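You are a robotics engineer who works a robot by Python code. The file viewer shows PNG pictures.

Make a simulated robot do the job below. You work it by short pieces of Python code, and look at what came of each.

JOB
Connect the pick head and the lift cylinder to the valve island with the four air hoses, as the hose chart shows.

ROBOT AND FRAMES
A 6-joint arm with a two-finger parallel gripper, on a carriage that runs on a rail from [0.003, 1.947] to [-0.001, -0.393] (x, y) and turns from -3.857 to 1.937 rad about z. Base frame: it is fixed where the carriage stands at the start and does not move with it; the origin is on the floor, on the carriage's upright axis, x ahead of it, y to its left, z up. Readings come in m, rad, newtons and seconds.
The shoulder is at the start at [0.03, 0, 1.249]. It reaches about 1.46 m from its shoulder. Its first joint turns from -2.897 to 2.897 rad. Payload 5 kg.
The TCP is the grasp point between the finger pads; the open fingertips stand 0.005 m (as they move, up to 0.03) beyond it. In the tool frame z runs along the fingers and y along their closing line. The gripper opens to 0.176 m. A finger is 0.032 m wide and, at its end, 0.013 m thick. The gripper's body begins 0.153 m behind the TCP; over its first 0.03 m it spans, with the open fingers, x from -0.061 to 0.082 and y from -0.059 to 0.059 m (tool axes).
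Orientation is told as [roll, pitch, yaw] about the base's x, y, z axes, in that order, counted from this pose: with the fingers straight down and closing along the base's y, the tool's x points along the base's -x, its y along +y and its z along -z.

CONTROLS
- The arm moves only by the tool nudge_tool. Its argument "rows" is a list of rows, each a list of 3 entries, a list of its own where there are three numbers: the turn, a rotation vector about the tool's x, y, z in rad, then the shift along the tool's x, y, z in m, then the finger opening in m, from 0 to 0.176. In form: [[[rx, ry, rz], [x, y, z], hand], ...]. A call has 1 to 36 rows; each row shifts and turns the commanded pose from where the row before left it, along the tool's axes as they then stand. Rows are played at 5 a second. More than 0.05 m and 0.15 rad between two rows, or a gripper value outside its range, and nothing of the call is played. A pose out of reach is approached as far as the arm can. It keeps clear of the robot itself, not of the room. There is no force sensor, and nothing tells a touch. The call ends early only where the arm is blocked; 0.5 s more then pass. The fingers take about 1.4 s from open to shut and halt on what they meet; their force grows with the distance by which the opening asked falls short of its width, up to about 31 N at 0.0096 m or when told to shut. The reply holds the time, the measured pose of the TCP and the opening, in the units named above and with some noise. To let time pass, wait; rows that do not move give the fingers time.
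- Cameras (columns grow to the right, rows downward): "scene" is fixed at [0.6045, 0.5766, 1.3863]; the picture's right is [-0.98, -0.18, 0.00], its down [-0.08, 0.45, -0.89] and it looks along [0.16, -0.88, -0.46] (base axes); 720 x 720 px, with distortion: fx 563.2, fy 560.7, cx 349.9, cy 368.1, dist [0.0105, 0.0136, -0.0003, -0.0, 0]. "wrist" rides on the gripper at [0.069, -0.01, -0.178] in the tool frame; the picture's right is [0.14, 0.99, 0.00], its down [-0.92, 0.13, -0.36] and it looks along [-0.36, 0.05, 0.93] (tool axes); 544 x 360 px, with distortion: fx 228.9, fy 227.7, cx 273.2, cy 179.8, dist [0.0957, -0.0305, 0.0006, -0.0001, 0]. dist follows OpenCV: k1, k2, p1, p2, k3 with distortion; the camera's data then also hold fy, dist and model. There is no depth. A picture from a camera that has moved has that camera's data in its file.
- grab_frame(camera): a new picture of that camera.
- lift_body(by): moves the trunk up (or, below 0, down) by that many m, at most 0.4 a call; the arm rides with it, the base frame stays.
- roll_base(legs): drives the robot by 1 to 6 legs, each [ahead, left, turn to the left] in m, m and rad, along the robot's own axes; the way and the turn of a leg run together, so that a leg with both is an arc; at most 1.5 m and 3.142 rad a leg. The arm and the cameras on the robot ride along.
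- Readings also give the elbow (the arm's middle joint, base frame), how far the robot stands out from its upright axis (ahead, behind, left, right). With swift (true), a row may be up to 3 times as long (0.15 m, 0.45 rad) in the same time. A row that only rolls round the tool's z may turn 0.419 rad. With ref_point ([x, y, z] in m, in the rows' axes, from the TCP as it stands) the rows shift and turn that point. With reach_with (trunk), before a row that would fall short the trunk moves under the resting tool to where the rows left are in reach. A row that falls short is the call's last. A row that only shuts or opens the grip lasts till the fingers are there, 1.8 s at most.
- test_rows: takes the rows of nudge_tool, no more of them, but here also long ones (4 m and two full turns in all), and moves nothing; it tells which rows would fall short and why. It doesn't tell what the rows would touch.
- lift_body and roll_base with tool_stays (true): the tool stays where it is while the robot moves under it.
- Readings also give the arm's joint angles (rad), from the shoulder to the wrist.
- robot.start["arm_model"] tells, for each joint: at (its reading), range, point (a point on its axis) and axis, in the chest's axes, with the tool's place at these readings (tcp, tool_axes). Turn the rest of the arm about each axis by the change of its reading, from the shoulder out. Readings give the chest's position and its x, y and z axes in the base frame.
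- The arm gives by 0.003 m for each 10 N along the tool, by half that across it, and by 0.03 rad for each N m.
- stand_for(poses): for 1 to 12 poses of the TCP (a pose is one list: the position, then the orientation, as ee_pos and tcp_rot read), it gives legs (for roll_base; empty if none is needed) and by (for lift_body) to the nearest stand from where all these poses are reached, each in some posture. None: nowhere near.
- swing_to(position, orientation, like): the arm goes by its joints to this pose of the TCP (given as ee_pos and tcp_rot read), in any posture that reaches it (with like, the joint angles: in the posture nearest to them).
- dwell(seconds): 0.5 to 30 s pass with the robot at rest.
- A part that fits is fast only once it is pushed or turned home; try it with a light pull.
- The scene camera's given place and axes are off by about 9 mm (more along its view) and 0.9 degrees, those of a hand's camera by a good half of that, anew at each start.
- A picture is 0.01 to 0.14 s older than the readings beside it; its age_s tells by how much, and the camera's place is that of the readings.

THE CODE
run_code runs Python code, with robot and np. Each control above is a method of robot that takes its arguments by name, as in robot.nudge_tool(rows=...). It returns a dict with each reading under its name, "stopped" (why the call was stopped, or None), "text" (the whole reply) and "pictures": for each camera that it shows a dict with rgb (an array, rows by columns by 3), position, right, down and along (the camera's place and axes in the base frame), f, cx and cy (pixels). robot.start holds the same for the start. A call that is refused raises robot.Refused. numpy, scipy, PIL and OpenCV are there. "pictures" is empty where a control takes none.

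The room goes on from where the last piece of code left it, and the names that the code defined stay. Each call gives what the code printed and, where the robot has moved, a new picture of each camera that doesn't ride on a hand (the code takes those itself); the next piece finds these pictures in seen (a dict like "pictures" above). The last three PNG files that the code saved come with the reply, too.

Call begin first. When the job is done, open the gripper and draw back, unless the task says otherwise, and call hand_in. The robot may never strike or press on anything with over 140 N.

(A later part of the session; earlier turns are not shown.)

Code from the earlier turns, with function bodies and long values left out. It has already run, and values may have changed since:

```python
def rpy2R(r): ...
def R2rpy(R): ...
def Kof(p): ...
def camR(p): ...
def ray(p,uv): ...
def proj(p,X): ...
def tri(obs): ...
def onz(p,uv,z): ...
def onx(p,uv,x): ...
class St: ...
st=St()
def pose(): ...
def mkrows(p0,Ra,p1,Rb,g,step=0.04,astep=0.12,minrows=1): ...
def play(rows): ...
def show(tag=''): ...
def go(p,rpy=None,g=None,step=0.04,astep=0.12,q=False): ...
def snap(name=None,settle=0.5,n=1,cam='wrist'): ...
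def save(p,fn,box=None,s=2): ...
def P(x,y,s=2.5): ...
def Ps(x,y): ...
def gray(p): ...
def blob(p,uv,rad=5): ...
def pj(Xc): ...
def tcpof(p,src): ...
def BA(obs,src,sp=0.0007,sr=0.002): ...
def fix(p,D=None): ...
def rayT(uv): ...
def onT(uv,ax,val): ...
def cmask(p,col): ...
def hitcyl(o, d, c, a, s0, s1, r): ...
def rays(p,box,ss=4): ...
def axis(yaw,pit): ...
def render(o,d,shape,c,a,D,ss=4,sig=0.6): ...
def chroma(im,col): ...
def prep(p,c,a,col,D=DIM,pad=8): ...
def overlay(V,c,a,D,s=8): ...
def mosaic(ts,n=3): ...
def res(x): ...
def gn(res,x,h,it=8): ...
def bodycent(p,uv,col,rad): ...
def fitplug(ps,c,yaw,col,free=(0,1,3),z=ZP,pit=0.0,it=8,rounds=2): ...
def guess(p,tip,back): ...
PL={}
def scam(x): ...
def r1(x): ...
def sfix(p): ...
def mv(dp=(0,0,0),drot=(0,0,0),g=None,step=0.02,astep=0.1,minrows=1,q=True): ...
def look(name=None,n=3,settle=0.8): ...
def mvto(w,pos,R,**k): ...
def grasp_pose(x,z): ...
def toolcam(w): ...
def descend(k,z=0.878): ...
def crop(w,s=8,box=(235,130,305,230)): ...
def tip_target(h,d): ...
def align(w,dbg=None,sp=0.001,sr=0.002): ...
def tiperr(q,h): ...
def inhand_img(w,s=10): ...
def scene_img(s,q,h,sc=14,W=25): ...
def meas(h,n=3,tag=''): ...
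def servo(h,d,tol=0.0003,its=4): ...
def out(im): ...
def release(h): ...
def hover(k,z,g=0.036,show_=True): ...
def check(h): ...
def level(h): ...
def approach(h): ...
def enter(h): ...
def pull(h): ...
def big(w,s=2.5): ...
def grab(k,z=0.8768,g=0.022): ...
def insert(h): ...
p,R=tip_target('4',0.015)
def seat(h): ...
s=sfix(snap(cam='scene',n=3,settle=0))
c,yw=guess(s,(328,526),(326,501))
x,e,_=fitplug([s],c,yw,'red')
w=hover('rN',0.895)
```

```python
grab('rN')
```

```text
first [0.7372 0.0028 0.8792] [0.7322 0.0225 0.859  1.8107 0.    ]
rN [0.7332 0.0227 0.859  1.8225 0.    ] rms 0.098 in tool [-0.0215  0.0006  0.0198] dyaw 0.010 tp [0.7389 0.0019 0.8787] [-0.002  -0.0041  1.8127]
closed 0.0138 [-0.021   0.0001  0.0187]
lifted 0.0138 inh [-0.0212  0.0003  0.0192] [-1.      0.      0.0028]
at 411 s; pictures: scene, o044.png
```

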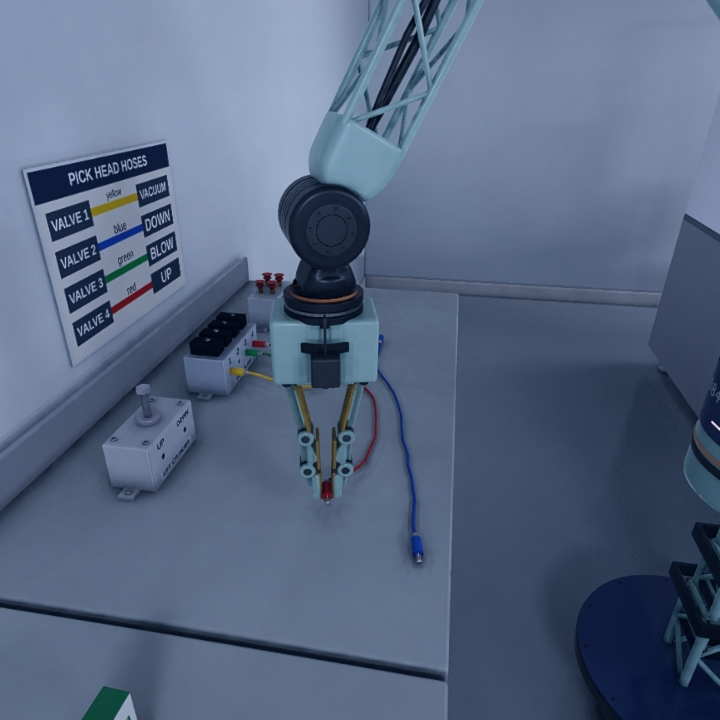

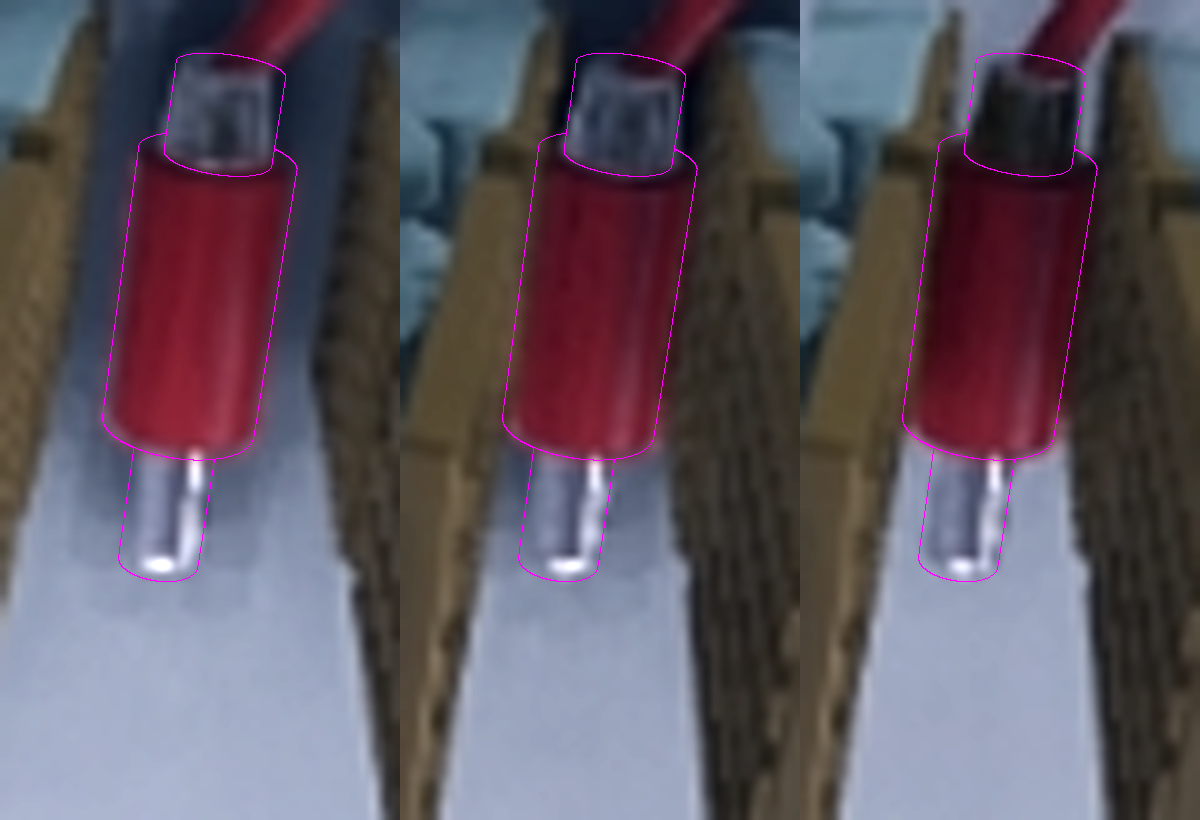

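```python
st.inh=np.array([-0.0208,0.0003,0.0189]); st.ax=np.array([-1.,0,0])
go([0.80,-0.02,0.92],[0,0,0.9],step=0.012,astep=0.1,q=True)
go([0.88,-0.03,0.92],[0,0,0.15],step=0.012,astep=0.1,q=True)
p,R=tip_target('UP',0.025); go(p+[0,0,0.005],R,step=0.012,astep=0.1,q=True); w=look()
p,R=tip_target('UP',0.015); mvto(w,p,R,step=0.005)
check('UP')
```

```text
tip err mm [-14.89   0.39   0.13] axis [-0.0009  0.0005] | dx mm [ 0.3  0.2 -0.4] sd [0.09 0.06 0.15] rms 6.4 [1532, 572] gap 0.0138 read [0.9385, -0.0274, 0.9109]
at 419 s; pictures: scene, o045.png, o046.png
```

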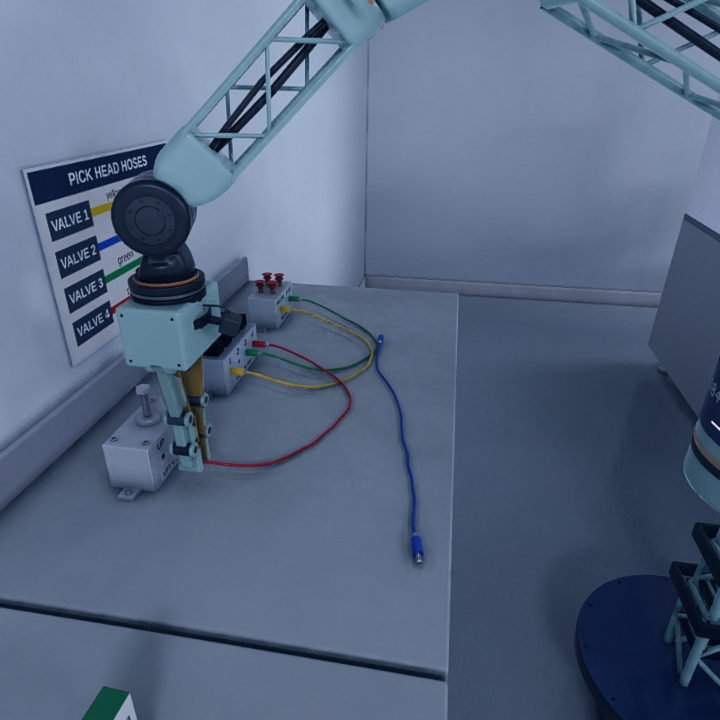

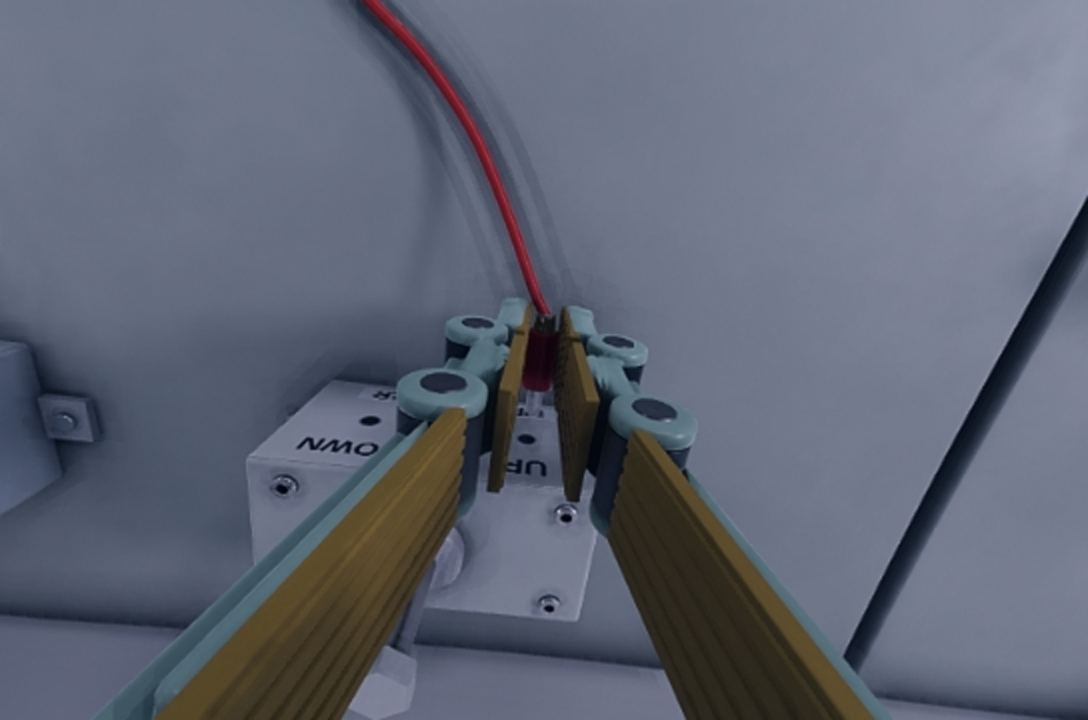

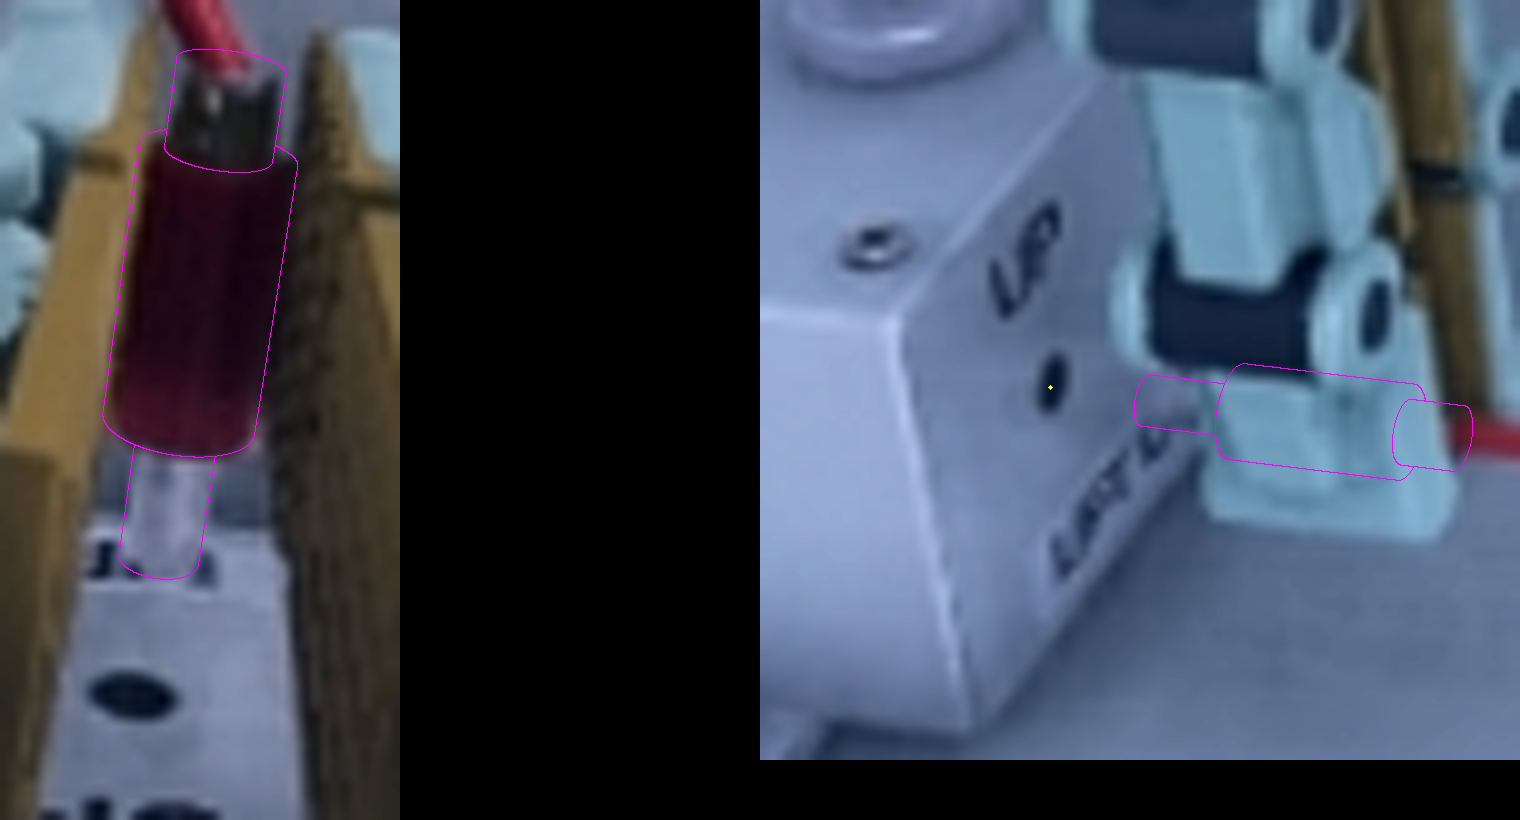

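```python
insert('UP')
```

```text
tip err mm [-4.79  0.18 -0.12] axis [-0.0002 -0.0002] | dx mm [ 0.  -0.4 -0.2] sd [0.11 0.06 0.18] rms 6.7 [1542, 346] gap 0.0138 read [0.9487, -0.0275, 0.9106]
 tip err mm [-2.72  0.59 -0.13] axis [-0.0013  0.0025] | dx mm [ 0.2 -0.8  0.1] sd [0.12 0.07 0.19] rms 6.3 [1549, 300] gap 0.0138 read [0.9504, -0.0269, 0.9099]
 tip err mm [-2.62 -0.42  0.83] axis [-0.0012  0.0017] | dx mm [ 0.2 -0.5  0.2] sd [0.12 0.07 0.19] rms 6.4 [1480, 285] gap 0.0138 read [0.9506, -0.0273, 0.9111]
 tip err mm [-1.57 -0.32 -0.43] axis [0.     0.0024] | dx mm [-1.3 -0.8  0.1] sd [0.12 0.07 0.19] rms 6.3 [1516, 277] gap 0.0138 read [0.9529, -0.027, 0.9095]
cmd 1 tip err mm [0.75 0.13 0.05] axis [-0.0009  0.0023] | dx mm [-0.5 -0.4  0. ] sd [0.12 0.07 0.19] rms 7.0 [1502, 223] gap 0.0138 read [0.9547, -0.0277, 0.9114]
cmd 4 tip err mm [ 3.19 -0.37  0.36] axis [ 0.0024 -0.0058] | dx mm [-0.8  0.1  0.3] sd [0.13 0.08 0.22] rms 6.2 [1443, 163] gap 0.0138 read [0.9573, -0.0281, 0.9104]
cmd 7.0 tip err mm [ 6.08 -0.42  0.22] axis [ 0.0024 -0.0055] | dx mm [-0.2 -1.4 -0.6] sd [0.14 0.09 0.24] rms 6.0 [1434, 107] gap 0.0138 read [0.9601, -0.0267, 0.911]
cmd 10.0 tip err mm [ 7.8  -0.45  0.26] axis [ 0.0017 -0.0043] | dx mm [ 0.3 -0.1 -1.4] sd [0.17 0.11 0.29] rms 5.6 [1435, 73] gap 0.0138 read [0.9612, -0.0286, 0.9119]
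cmd 13.0 tip err mm [ 8.96 -0.37  0.42] axis [ 0.0019 -0.0115] | dx mm [ 0.1 -0.2 -0.1] sd [0.16 0.11 0.29] rms 5.9 [1413, 44] gap 0.0138 read [0.9628, -0.0286, 0.911]
cmd 15.0 tip err mm [11.91 -0.35  0.41] axis [ 0.0006 -0.0088] | dx mm [-0.1  0.   0.2] sd [0.18 0.12 0.32] rms 6.0 [1436] gap 0.0138 read [0.9653, -0.0284, 0.9108]
cmd 17.0 tip err mm [13.54 -0.38  0.24] axis [ 0.0033 -0.0094] | dx mm [ 0.1 -0.6 -0.4] sd [0.18 0.12 0.31] rms 5.5 [1453] gap 0.0138 read [0.9673, -0.0282, 0.9117]
cmd 18.5 tip err mm [13.36 -0.28  0.42] axis [ 0.0041 -0.0125] | dx mm [-0.7 -0.2 -0.6] sd [0.18 0.13 0.33] rms 5.7 [1446] gap 0.0138 read [0.9674, -0.0282, 0.9118]
cmd 19.5 tip err mm [13.34 -0.26  0.44] axis [ 0.0043 -0.0123] | dx mm [-0.8 -0.2 -0.5] sd [0.17 0.12 0.32] rms 6.0 [1447] gap 0.0138 read [0.9674, -0.0282, 0.9117]
cmd 14.0 tip err mm [13.61 -0.29  0.49] axis [ 0.0022 -0.0039] | dx mm [-0.2 -0.6 -0.3] sd [0.16 0.11 0.29] rms 5.4 [1478] gap 0.0138 read [0.9672, -0.0282, 0.9115]
cmd 11.5 tip err mm [13.5  -0.3   0.48] axis [0.0037 0.0019] | dx mm [-0.4 -0.  -0.3] sd [0.17 0.12 0.31] rms 5.0 [1500] gap 0.0138 read [0.9671, -0.0283, 0.9113]
cmd 14.0 tip err mm [13.66 -0.36  0.34] axis [ 0.0019 -0.0012] | dx mm [-0.5 -0.6 -0.5] sd [0.17 0.12 0.31] rms 4.9 [1487] gap 0.0138 read [0.9671, -0.0282, 0.9115]
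at 442 s; pictures: scene, o047.png, o048.png
```

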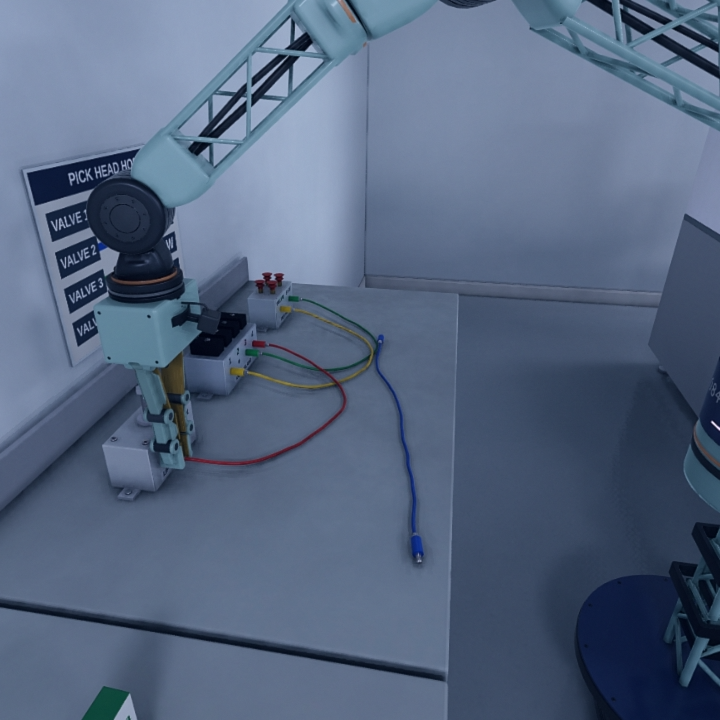

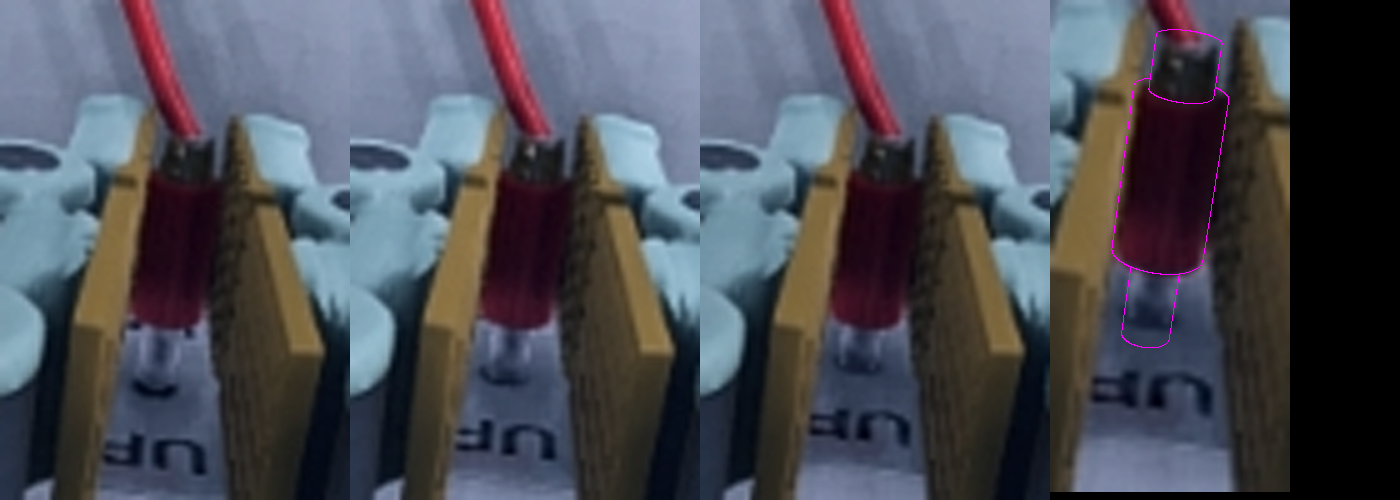

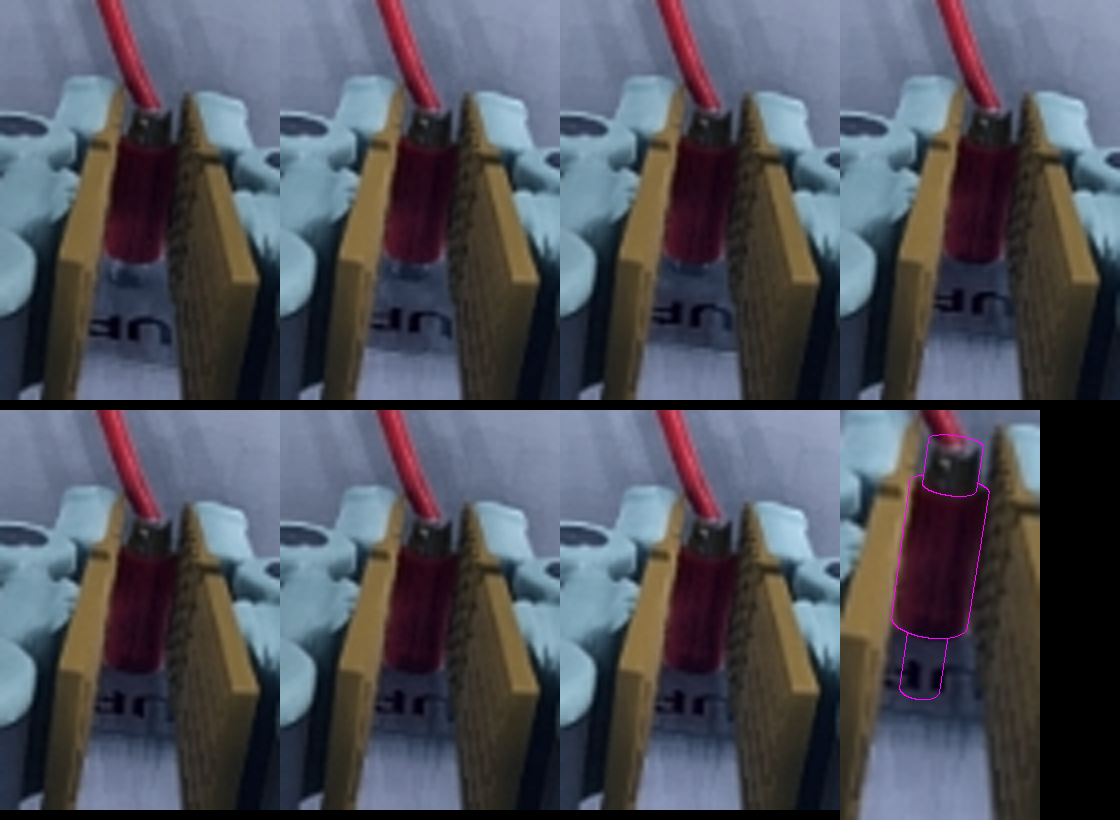

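```python
release('UP')
go([0.8,-0.03,1.0],[0,0,0.7],g=0.06,q=True)
w=hover('bN',0.93,g=0.06,show_=False); show(); w=hover('bN',0.895); show()
```

```text
bN [0.6094 0.0633 0.859  1.7567 0.    ] rms 0.052 in tool [-0.0273  0.0017  0.0705] dyaw -0.009 tp [0.6166 0.0369 0.9295] [0.0036 0.0001 1.7658]
 t 450.2 [0.616, 0.0372, 0.9291] [0.003, 0.0, 1.765] gap 0.0605 q [-0.553, 0.766, 0.0, 2.016, 0.005, 0.365, -1.218]
bN [0.6084 0.0622 0.859  1.7544 0.    ] rms 0.056 in tool [-0.0213  0.0006  0.0359] dyaw -0.003 tp [0.6129 0.0414 0.8949] [-0.0006  0.0015  1.7577]
 t 451.8 [0.6129, 0.0417, 0.8945] [-0.001, 0.002, 1.758] gap 0.0365 q [-0.564, 0.815, 0.0, 2.018, -0.005, 0.309, -1.19]
at 452 s; pictures: scene, o049.png
```

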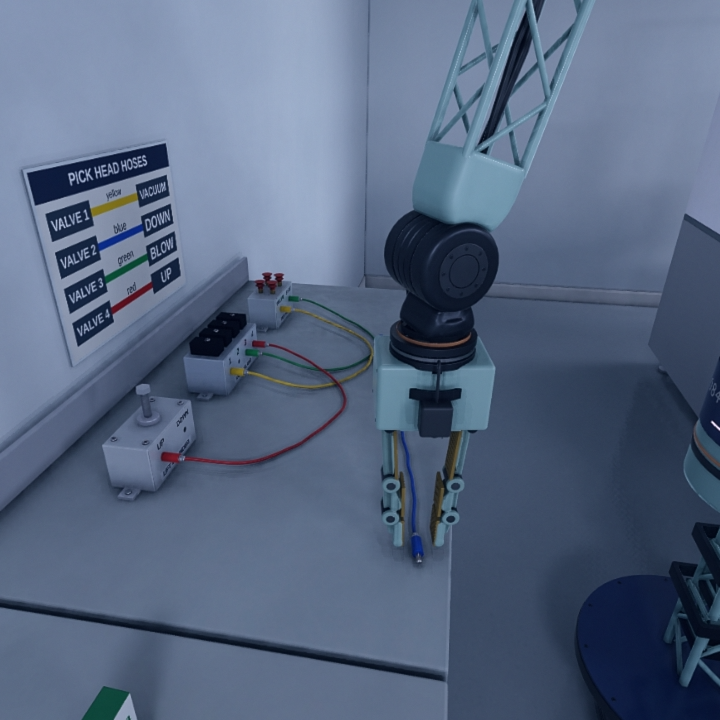

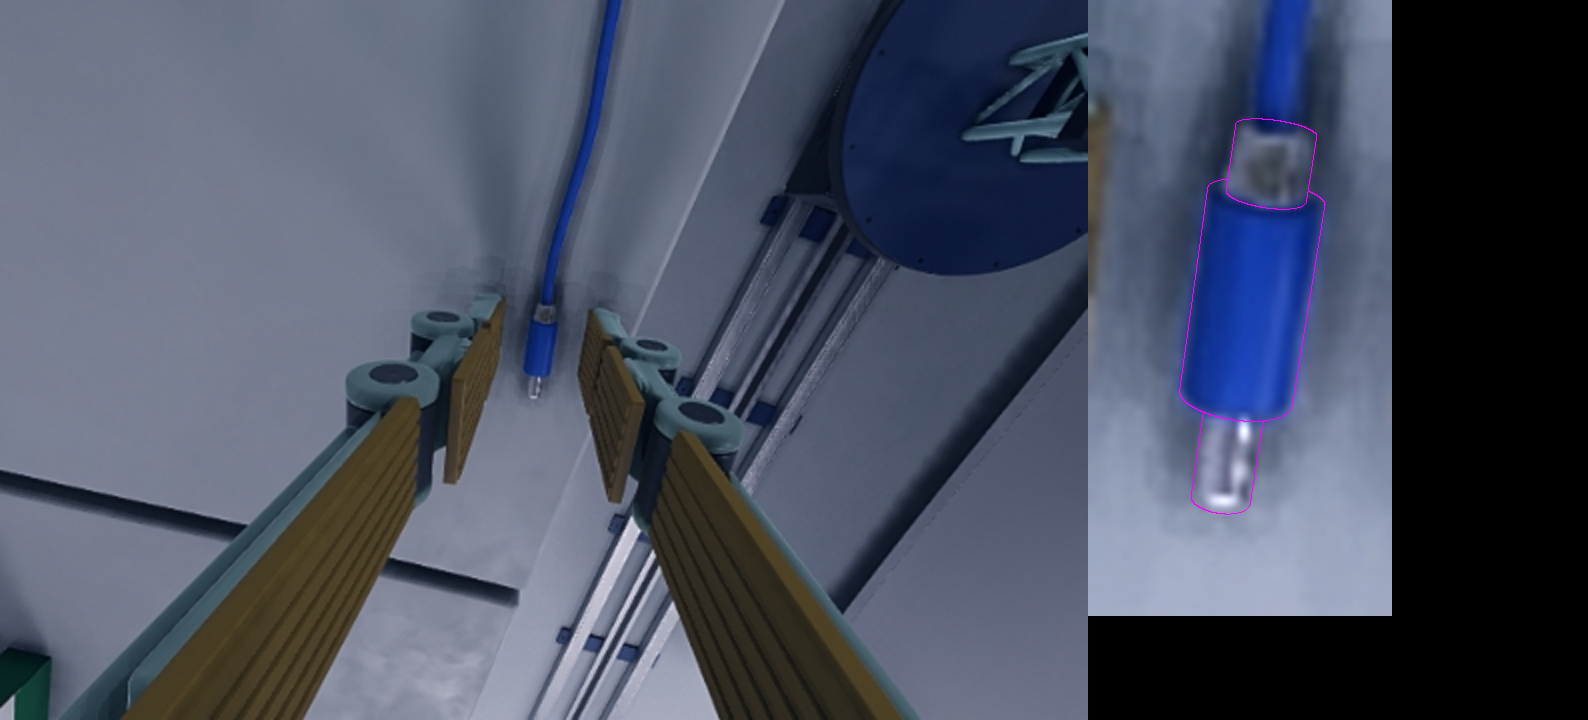

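```python
grab('bN')
if st.r['finger_gap']>0.012:
    go([0.62,0.14,0.93],[0,0,1.6],step=0.012,q=True); w=look(); show()
```

```text
first [0.6132 0.0417 0.8811] [0.6085 0.0628 0.859  1.7526 0.    ]
bN [0.6079 0.0623 0.859  1.7549 0.    ] rms 0.083 in tool [-0.0213 -0.0003  0.0195] dyaw -0.002 tp [0.6115 0.0413 0.8785] [0.0008 0.0006 1.7572]
closed 0.0136 [-0.02    0.001   0.0186]
lifted 0.0136 inh [-0.0207  0.0003  0.019 ] [-1.      0.      0.0006]
 t 463.5 [0.6202, 0.1411, 0.9303] [0.001, -0.004, 1.603] gap 0.0136 q [-0.668, 0.81, 0.0, 1.868, 0.005, 0.463, -0.941]
at 463 s; pictures: scene, o050.png
```

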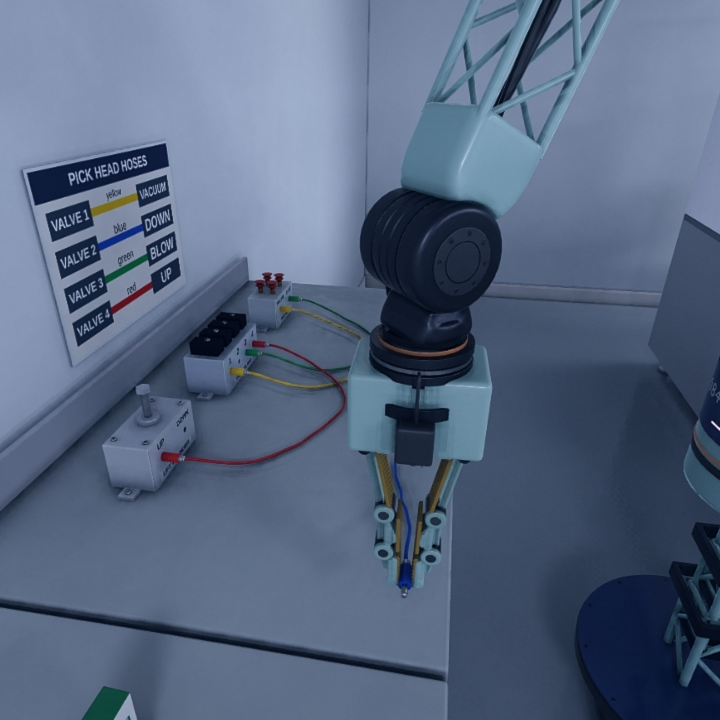

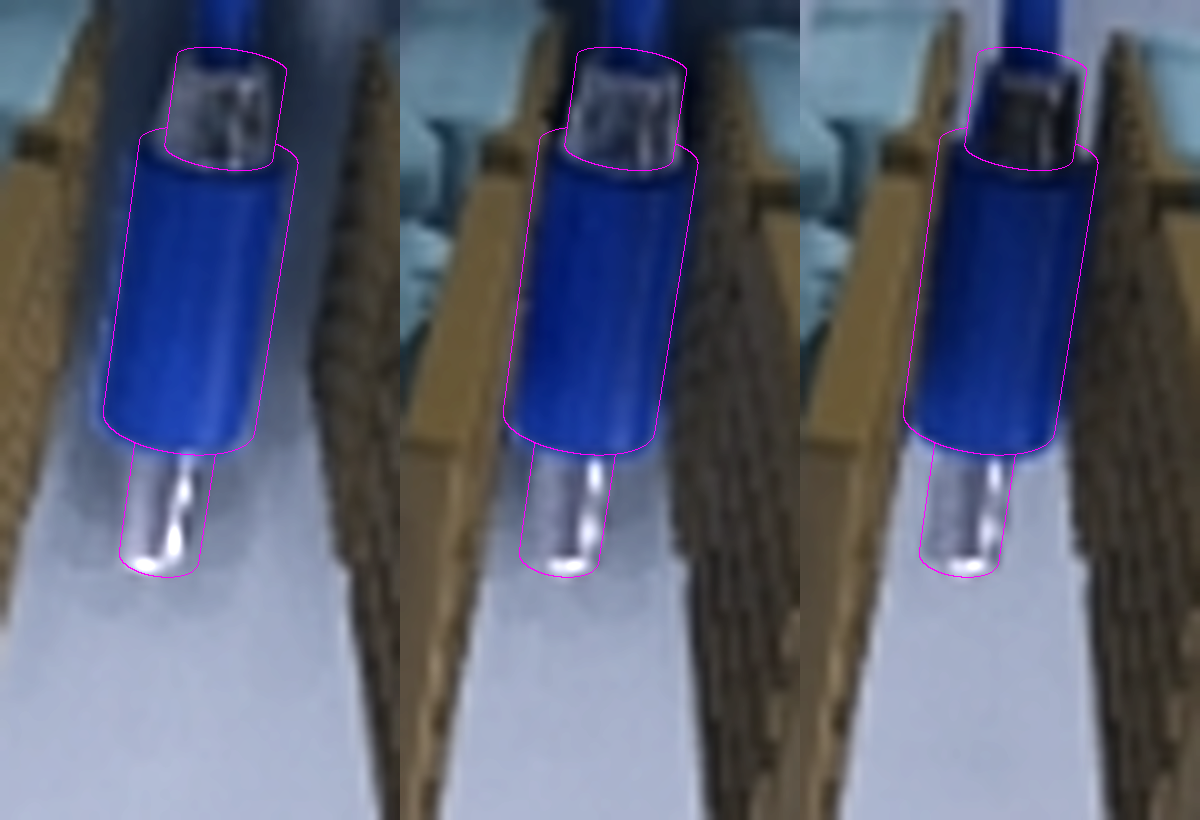

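```python
st.inh=np.array([-0.021,0.0003,0.0189]); st.ax=np.array([-1.,0,0])
go([0.72,0.10,0.95],[0,0,1.0],step=0.012,astep=0.1,q=True)
go([0.83,0.01,0.96],[0,0,0.4],step=0.012,astep=0.1,q=True)
go([0.89,-0.08,0.95],[0,0,0.05],step=0.012,astep=0.1,q=True)
p,R=tip_target('DOWN',0.02); go(p+[0,0,0.02],R,step=0.012,astep=0.1,q=True); w=look()
p,R=tip_target('DOWN',0.015); mvto(w,p,R,step=0.005)
check('DOWN')
```

```text
tip err mm [-15.04  -1.03   0.45] axis [-0.0025  0.0008] | dx mm [-1.1 -0.7 -0.4] sd [0.07 0.06 0.14] rms 4.9 [58, 499, 578, 523] gap 0.0136 read [0.9387, -0.1008, 0.911]
at 476 s; pictures: scene, o051.png, o052.png
```

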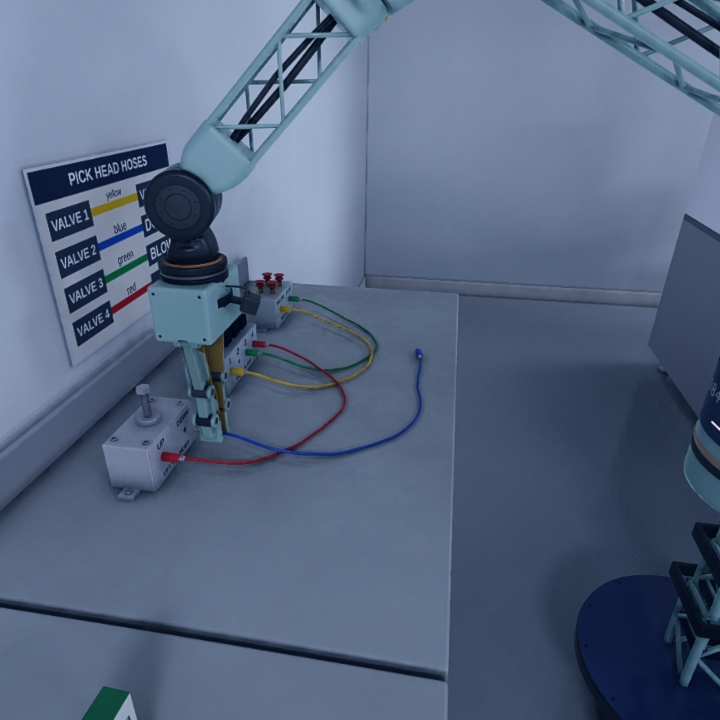

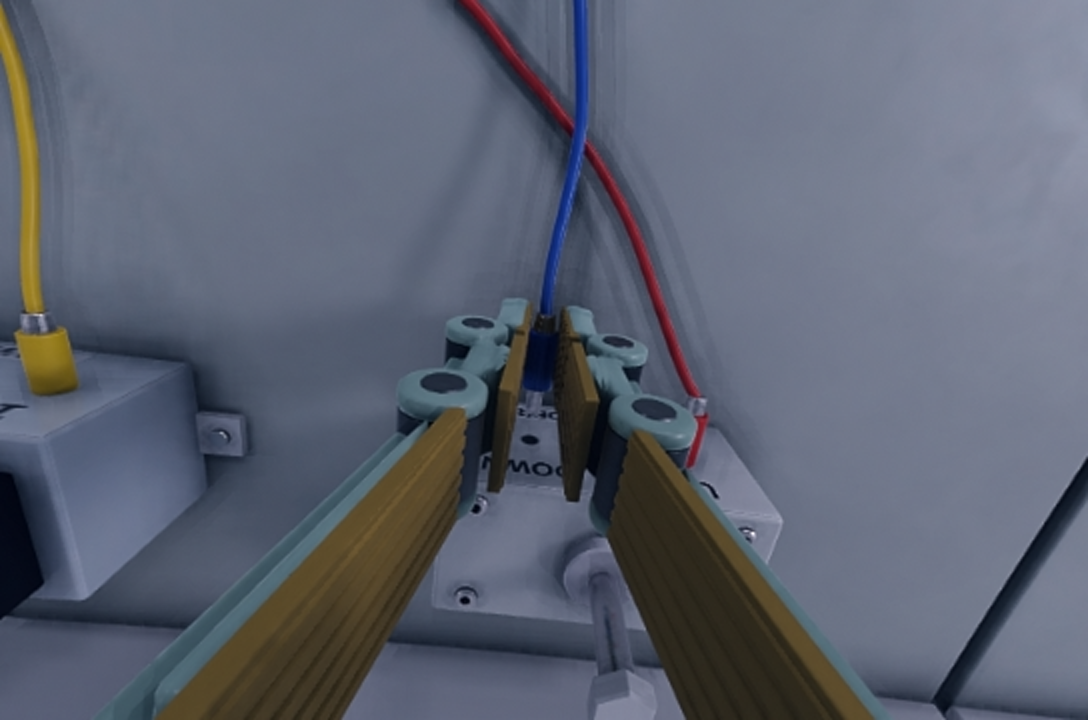

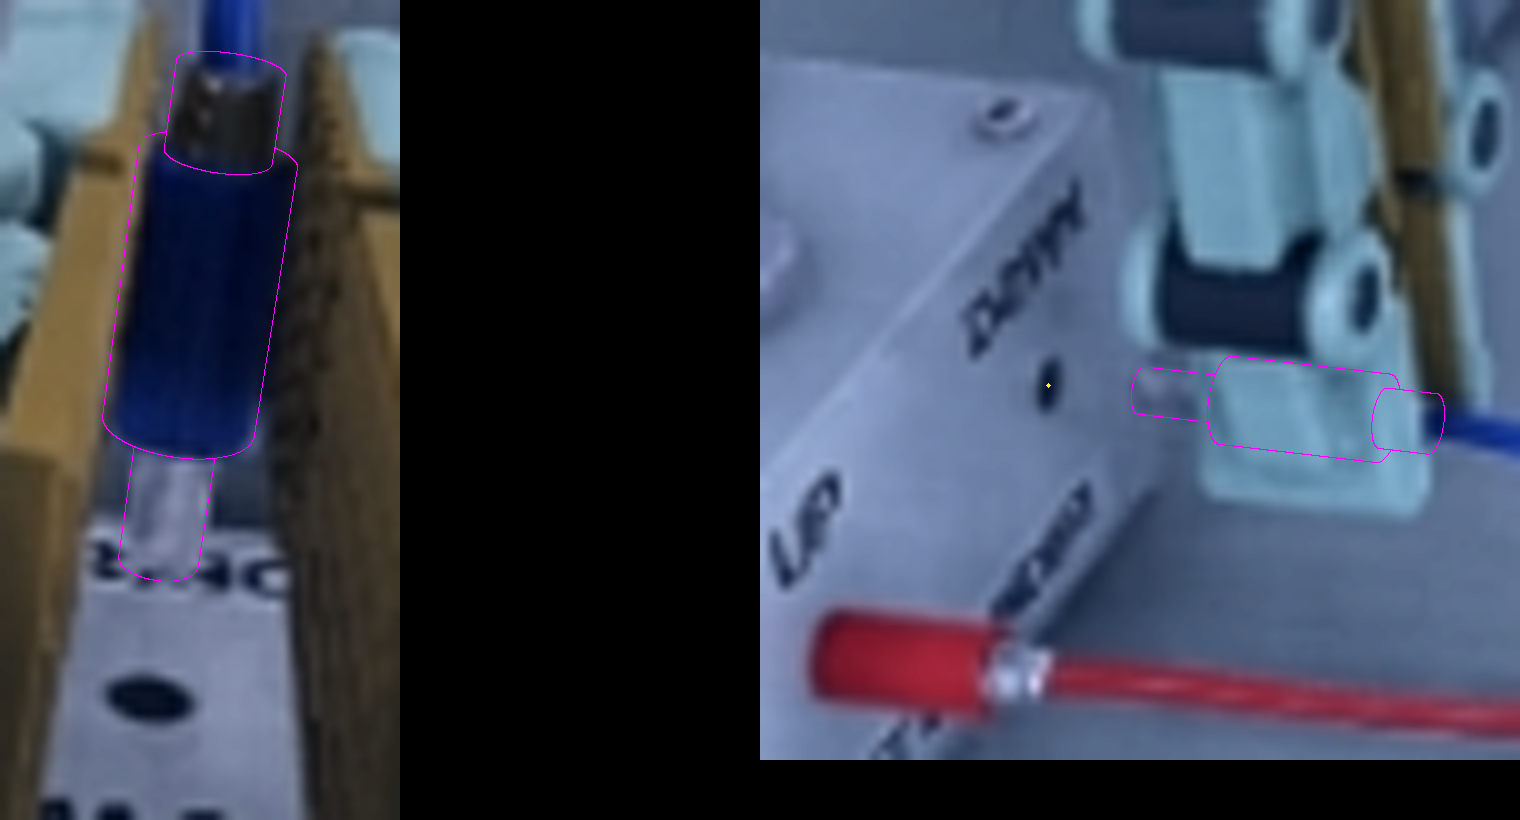

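```python
insert('DOWN')
```

```text
tip err mm [-5.24 -0.27  0.33] axis [-0.0023 -0.0017] | dx mm [-0.7 -1.   0.5] sd [0.08 0.09 0.17] rms 5.3 [411, 357, 591] gap 0.0136 read [0.949, -0.0993, 0.9109]
 tip err mm [-2.83  0.18 -0.53] axis [-0.0025 -0.0005] | dx mm [-1.1 -0.   0.2] sd [0.09 0.1  0.18] rms 4.9 [378, 316, 598] gap 0.0136 read [0.9514, -0.1002, 0.909]
 tip err mm [-1.8   0.32  0.28] axis [-0.0026  0.0007] | dx mm [-0.8 -0.6  0.6] sd [0.1 0.1 0.2] rms 5.0 [380, 280, 585] gap 0.0136 read [0.9519, -0.0991, 0.9101]
cmd 1 tip err mm [ 0.84 -0.22  0.31] axis [-0.0022  0.0008] | dx mm [-0.1  0.3  0.1] sd [0.09 0.11 0.18] rms 5.3 [372, 223, 587] gap 0.0136 read [0.9535, -0.101, 0.9107]
cmd 4 tip err mm [ 3.54 -0.27  0.56] axis [-0.0034 -0.0007] | dx mm [-0.4 -0.4  0.8] sd [0.09 0.11 0.19] rms 4.9 [362, 164, 576] gap 0.0136 read [0.9566, -0.1004, 0.9105]
cmd 7.0 tip err mm [ 6.2  -0.37  0.91] axis [-0.0036 -0.0023] | dx mm [-0.1 -0.8  0.1] sd [0.13 0.15 0.25] rms 4.3 [349, 568, 96] gap 0.0136 read [0.9593, -0.0991, 0.9113]
cmd 10.0 tip err mm [ 7.84 -0.29  0.73] axis [-0.0045 -0.0012] | dx mm [-0.2 -0.2  0.6] sd [0.15 0.2  0.32] rms 5.2 [336, 568, 75] gap 0.0136 read [0.9603, -0.1003, 0.9107]
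cmd 13.0 tip err mm [ 9.79  0.08 -0.09] axis [-0.0026 -0.007 ] | dx mm [-0.3 -0.4 -0.7] sd [0.27 0.27 0.51] rms 5.5 [296, 567, 44] gap 0.0136 read [0.9622, -0.0999, 0.911]
cmd 15.0 tip err mm [12.14 -0.08  0.44] axis [-0.0032 -0.0049] | dx mm [-0.9  0.2  0.1] sd [0.29 0.29 0.57] rms 5.1 [296, 565] gap 0.0136 read [0.9661, -0.1014, 0.911]
cmd 17.0 tip err mm [13.21 -0.71  1.42] axis [-0.0025 -0.0061] | dx mm [-1.7 -0.7  0.2] sd [0.29 0.3  0.6 ] rms 4.7 [298, 560] gap 0.0136 read [0.9688, -0.1, 0.9111]
cmd 18.5 tip err mm [13.78 -0.22  0.38] axis [-0.0014 -0.0083] | dx mm [-1.1 -0.7 -0.7] sd [0.29 0.3  0.58] rms 4.6 [287, 559] gap 0.0136 read [0.9688, -0.1001, 0.9112]
cmd 19.5 tip err mm [13.8  -0.2   0.32] axis [-0.0015 -0.0083] | dx mm [-1.1 -0.7 -0.7] sd [0.32 0.31 0.6 ] rms 4.6 [285, 559] gap 0.0136 read [0.9689, -0.1001, 0.9112]
cmd 14.0 tip err mm [13.61 -0.36  0.63] axis [-0.0018 -0.    ] | dx mm [-0.9 -0.8  0.8] sd [0.32 0.29 0.58] rms 5.0 [282, 572] gap 0.0136 read [0.9686, -0.1001, 0.911]
cmd 11.5 tip err mm [13.88 -0.13  0.19] axis [-0.0021  0.0035] | dx mm [-1.3 -0.3  0.2] sd [0.28 0.28 0.53] rms 4.9 [281, 578] gap 0.0136 read [0.9685, -0.1, 0.9109]
cmd 14.0 tip err mm [13.46 -0.46  0.86] axis [-0.0019 -0.0029] | dx mm [-1.4 -0.7  0.3] sd [0.31 0.3  0.58] rms 4.7 [293, 566] gap 0.0136 read [0.9686, -0.1, 0.911]
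at 499 s; pictures: scene, o053.png, o054.png
```

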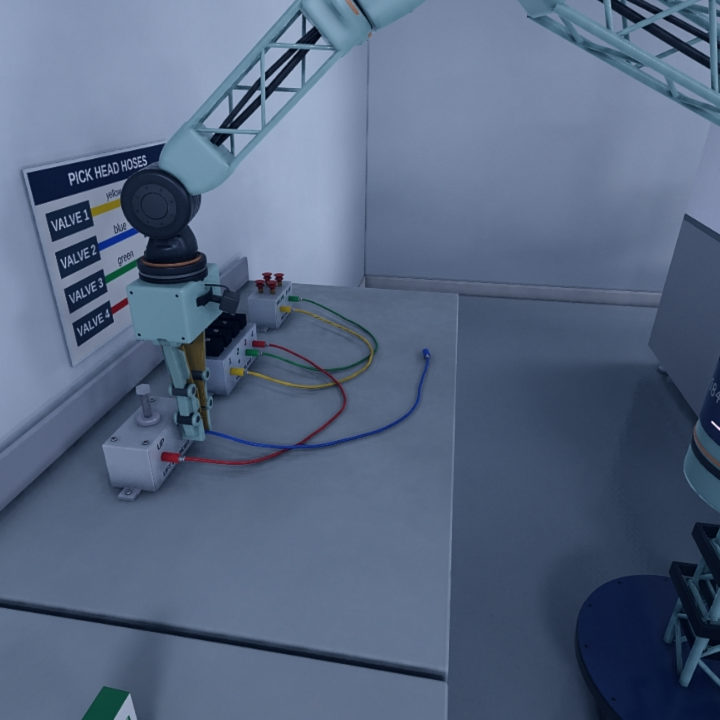

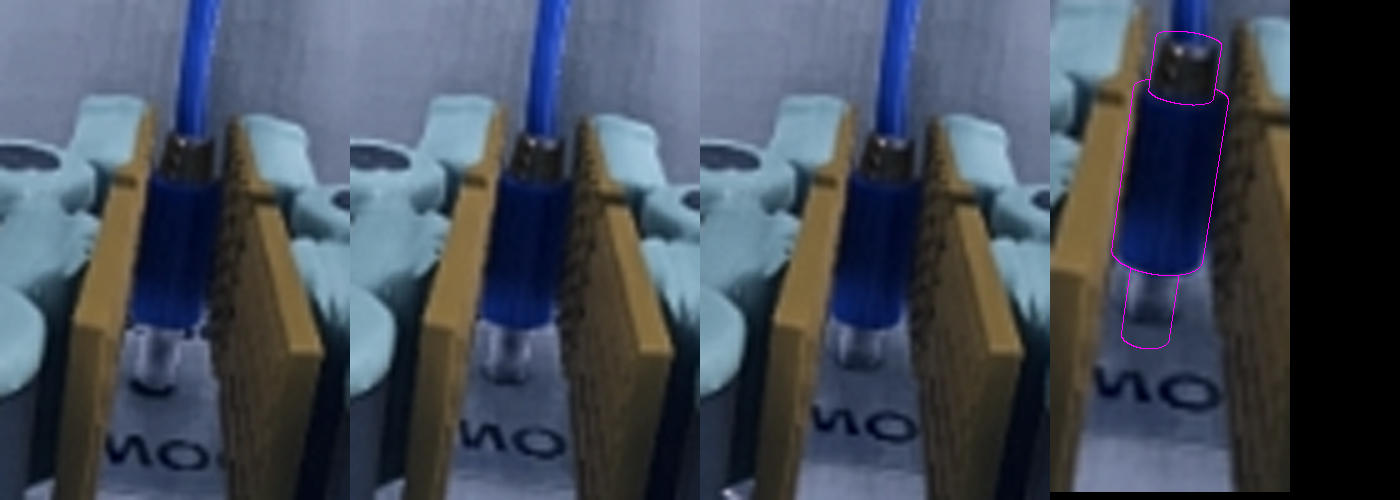

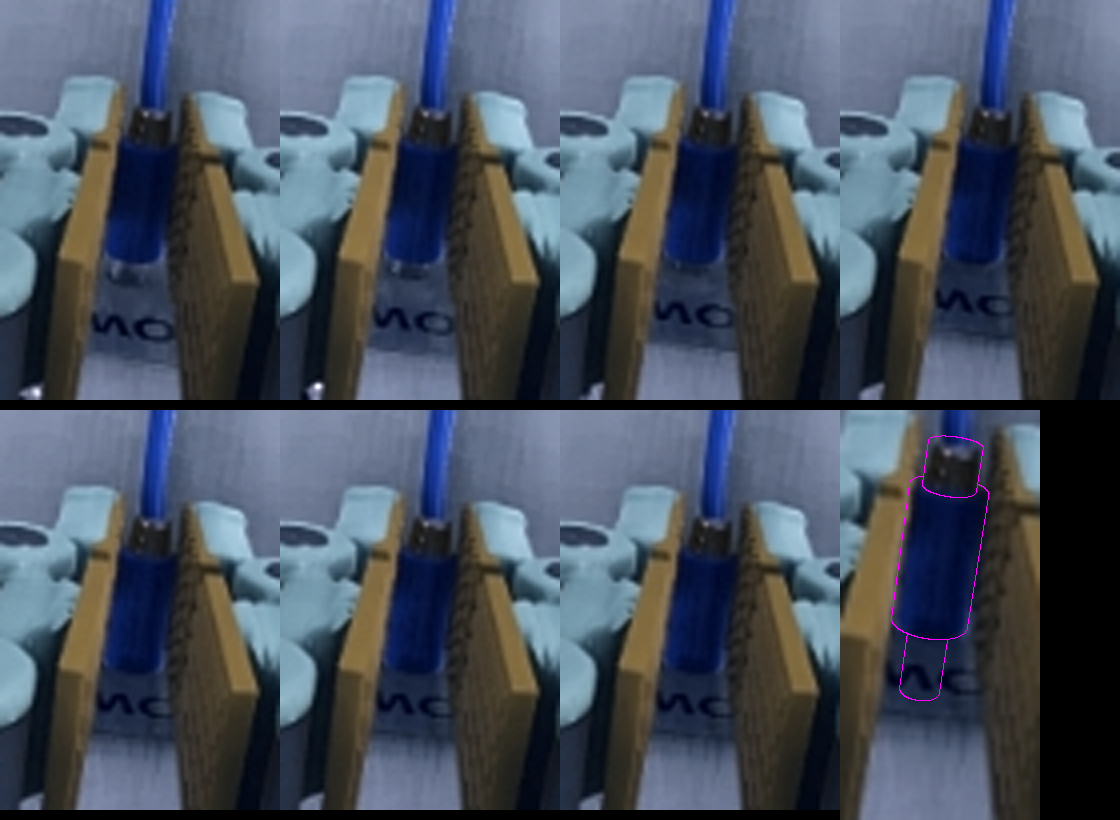

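```python
release('DOWN')
s=sfix(snap(cam='scene',n=3,settle=0)); out(crop(s,8,(380,310,470,400)))
c,yw=guess(s,(425,347),(427,360)); x,e,_=fitplug([s],c,yw,'blue'); PL['bF']=x; print(x,e)
go([0.78,-0.3,1.0],[0,0,-0.5],g=0.06,q=True)
w=hover('bF',0.94,g=0.06); show()
```

```text
[ 0.635  -0.5284  0.859  -1.4048  0.    ] 0.09434506560219381
bF [ 0.6352 -0.5258  0.859  -1.3674  0.    ] rms 0.050 in tool [-0.0206  0.0001  0.08  ] dyaw 0.036 tp [ 0.6318 -0.5052  0.9389] [-0.0013 -0.0032 -1.4034]
 t 507.6 [0.6308, -0.5051, 0.9392] [-0.003, -0.003, -1.404] gap 0.0605 q [0.288, 0.71, 0.0, 2.159, -0.014, 0.272, 1.127]
at 508 s; pictures: scene, o055.png, o056.png
```

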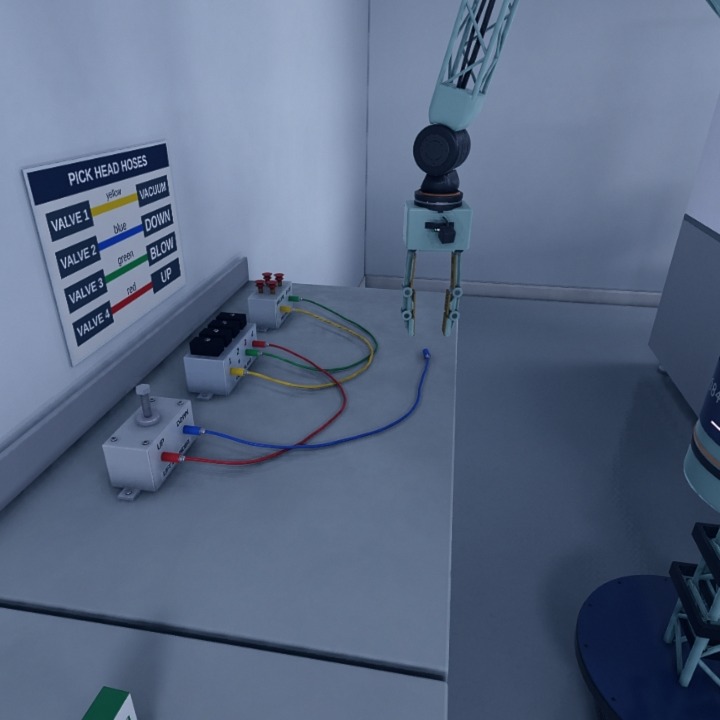

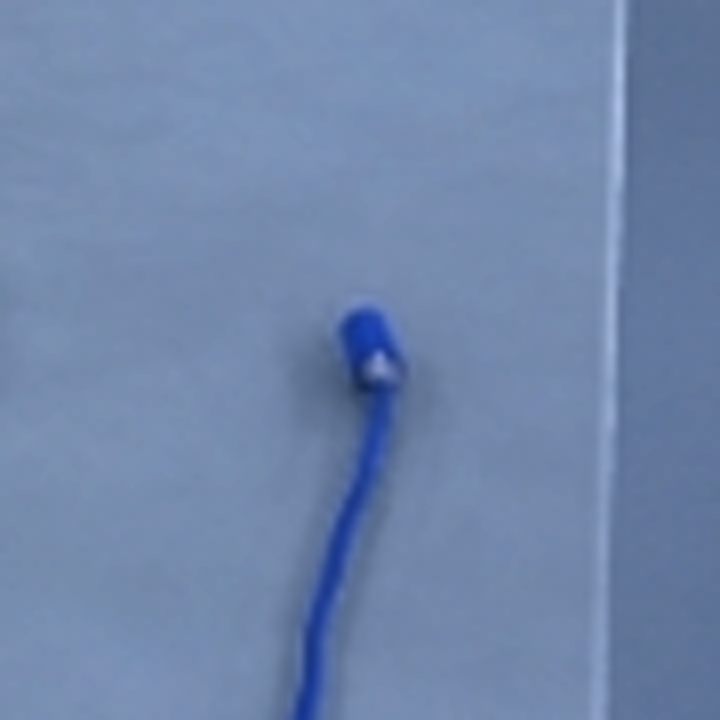

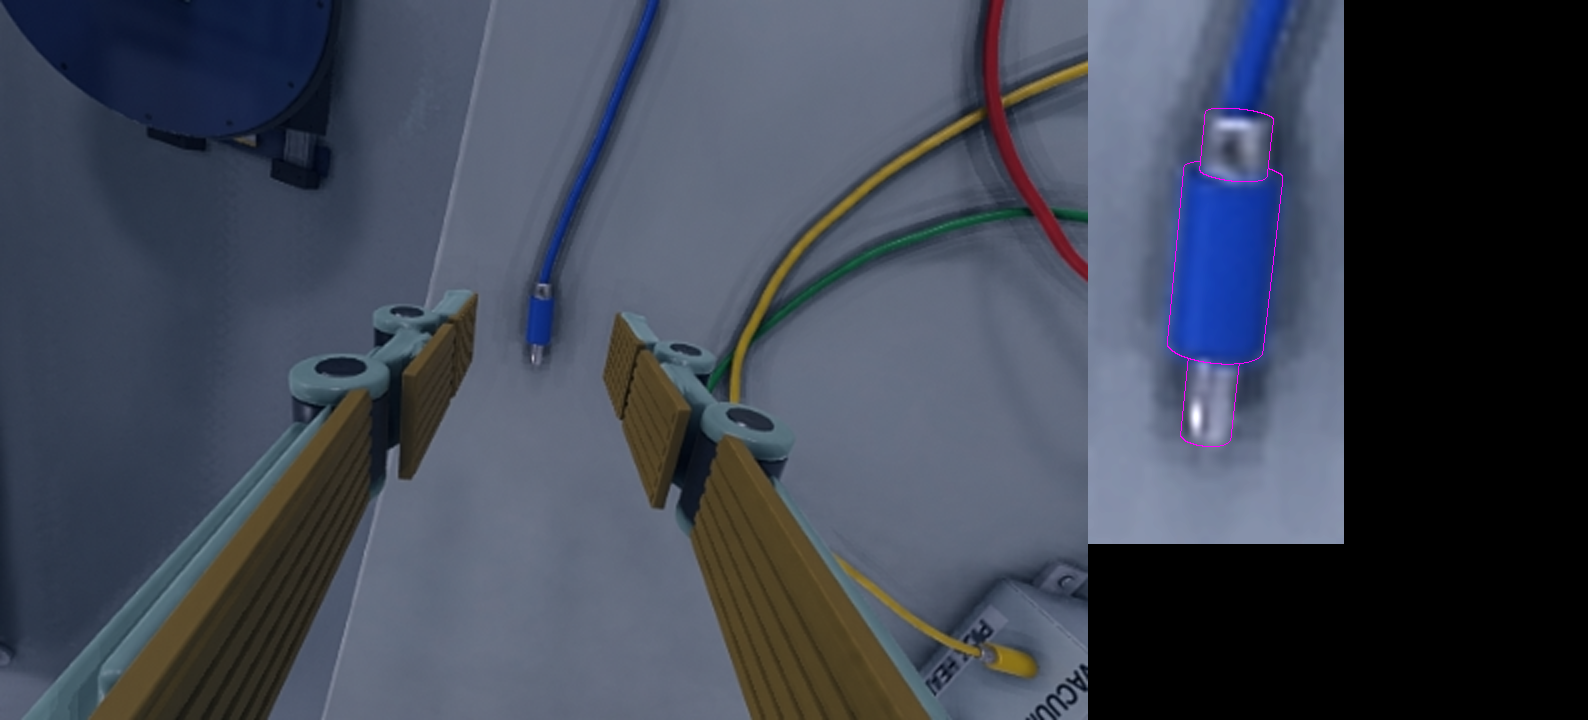

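```python
w=hover('bF',0.895,show_=False); show()
grab('bF'); show()
```

```text
bF [ 0.6358 -0.5251  0.859  -1.3648  0.    ] rms 0.053 in tool [-0.0211 -0.0012  0.0355] dyaw -0.002 tp [ 0.6325 -0.5044  0.8946] [ 0.0026  0.0044 -1.3632]
 t 509.3 [0.6321, -0.5045, 0.8951] [0.003, 0.005, -1.363] gap 0.0365 q [0.291, 0.78, 0.0, 2.157, 0.019, 0.202, 1.054]
first [ 0.6312 -0.5052  0.8806] [ 0.6354 -0.5264  0.859  -1.3696  0.    ]
bF [ 0.6355 -0.5258  0.859  -1.3685  0.    ] rms 0.074 in tool [-0.022   0.0001  0.0199] dyaw 0.005 tp [ 0.6311 -0.5042  0.8789] [ 0.002  -0.0032 -1.3734]
closed 0.0133 [-0.0224  0.0013  0.019 ]
lifted 0.0133 inh [-0.0222  0.0003  0.0195] [-0.9999 -0.      0.0115]
 t 517.1 [0.6307, -0.5053, 0.9178] [-0.007, -0.003, -1.374] gap 0.0133 q [0.286, 0.744, 0.0, 2.159, -0.017, 0.243, 1.103]
at 517 s; pictures: scene, o057.png
```

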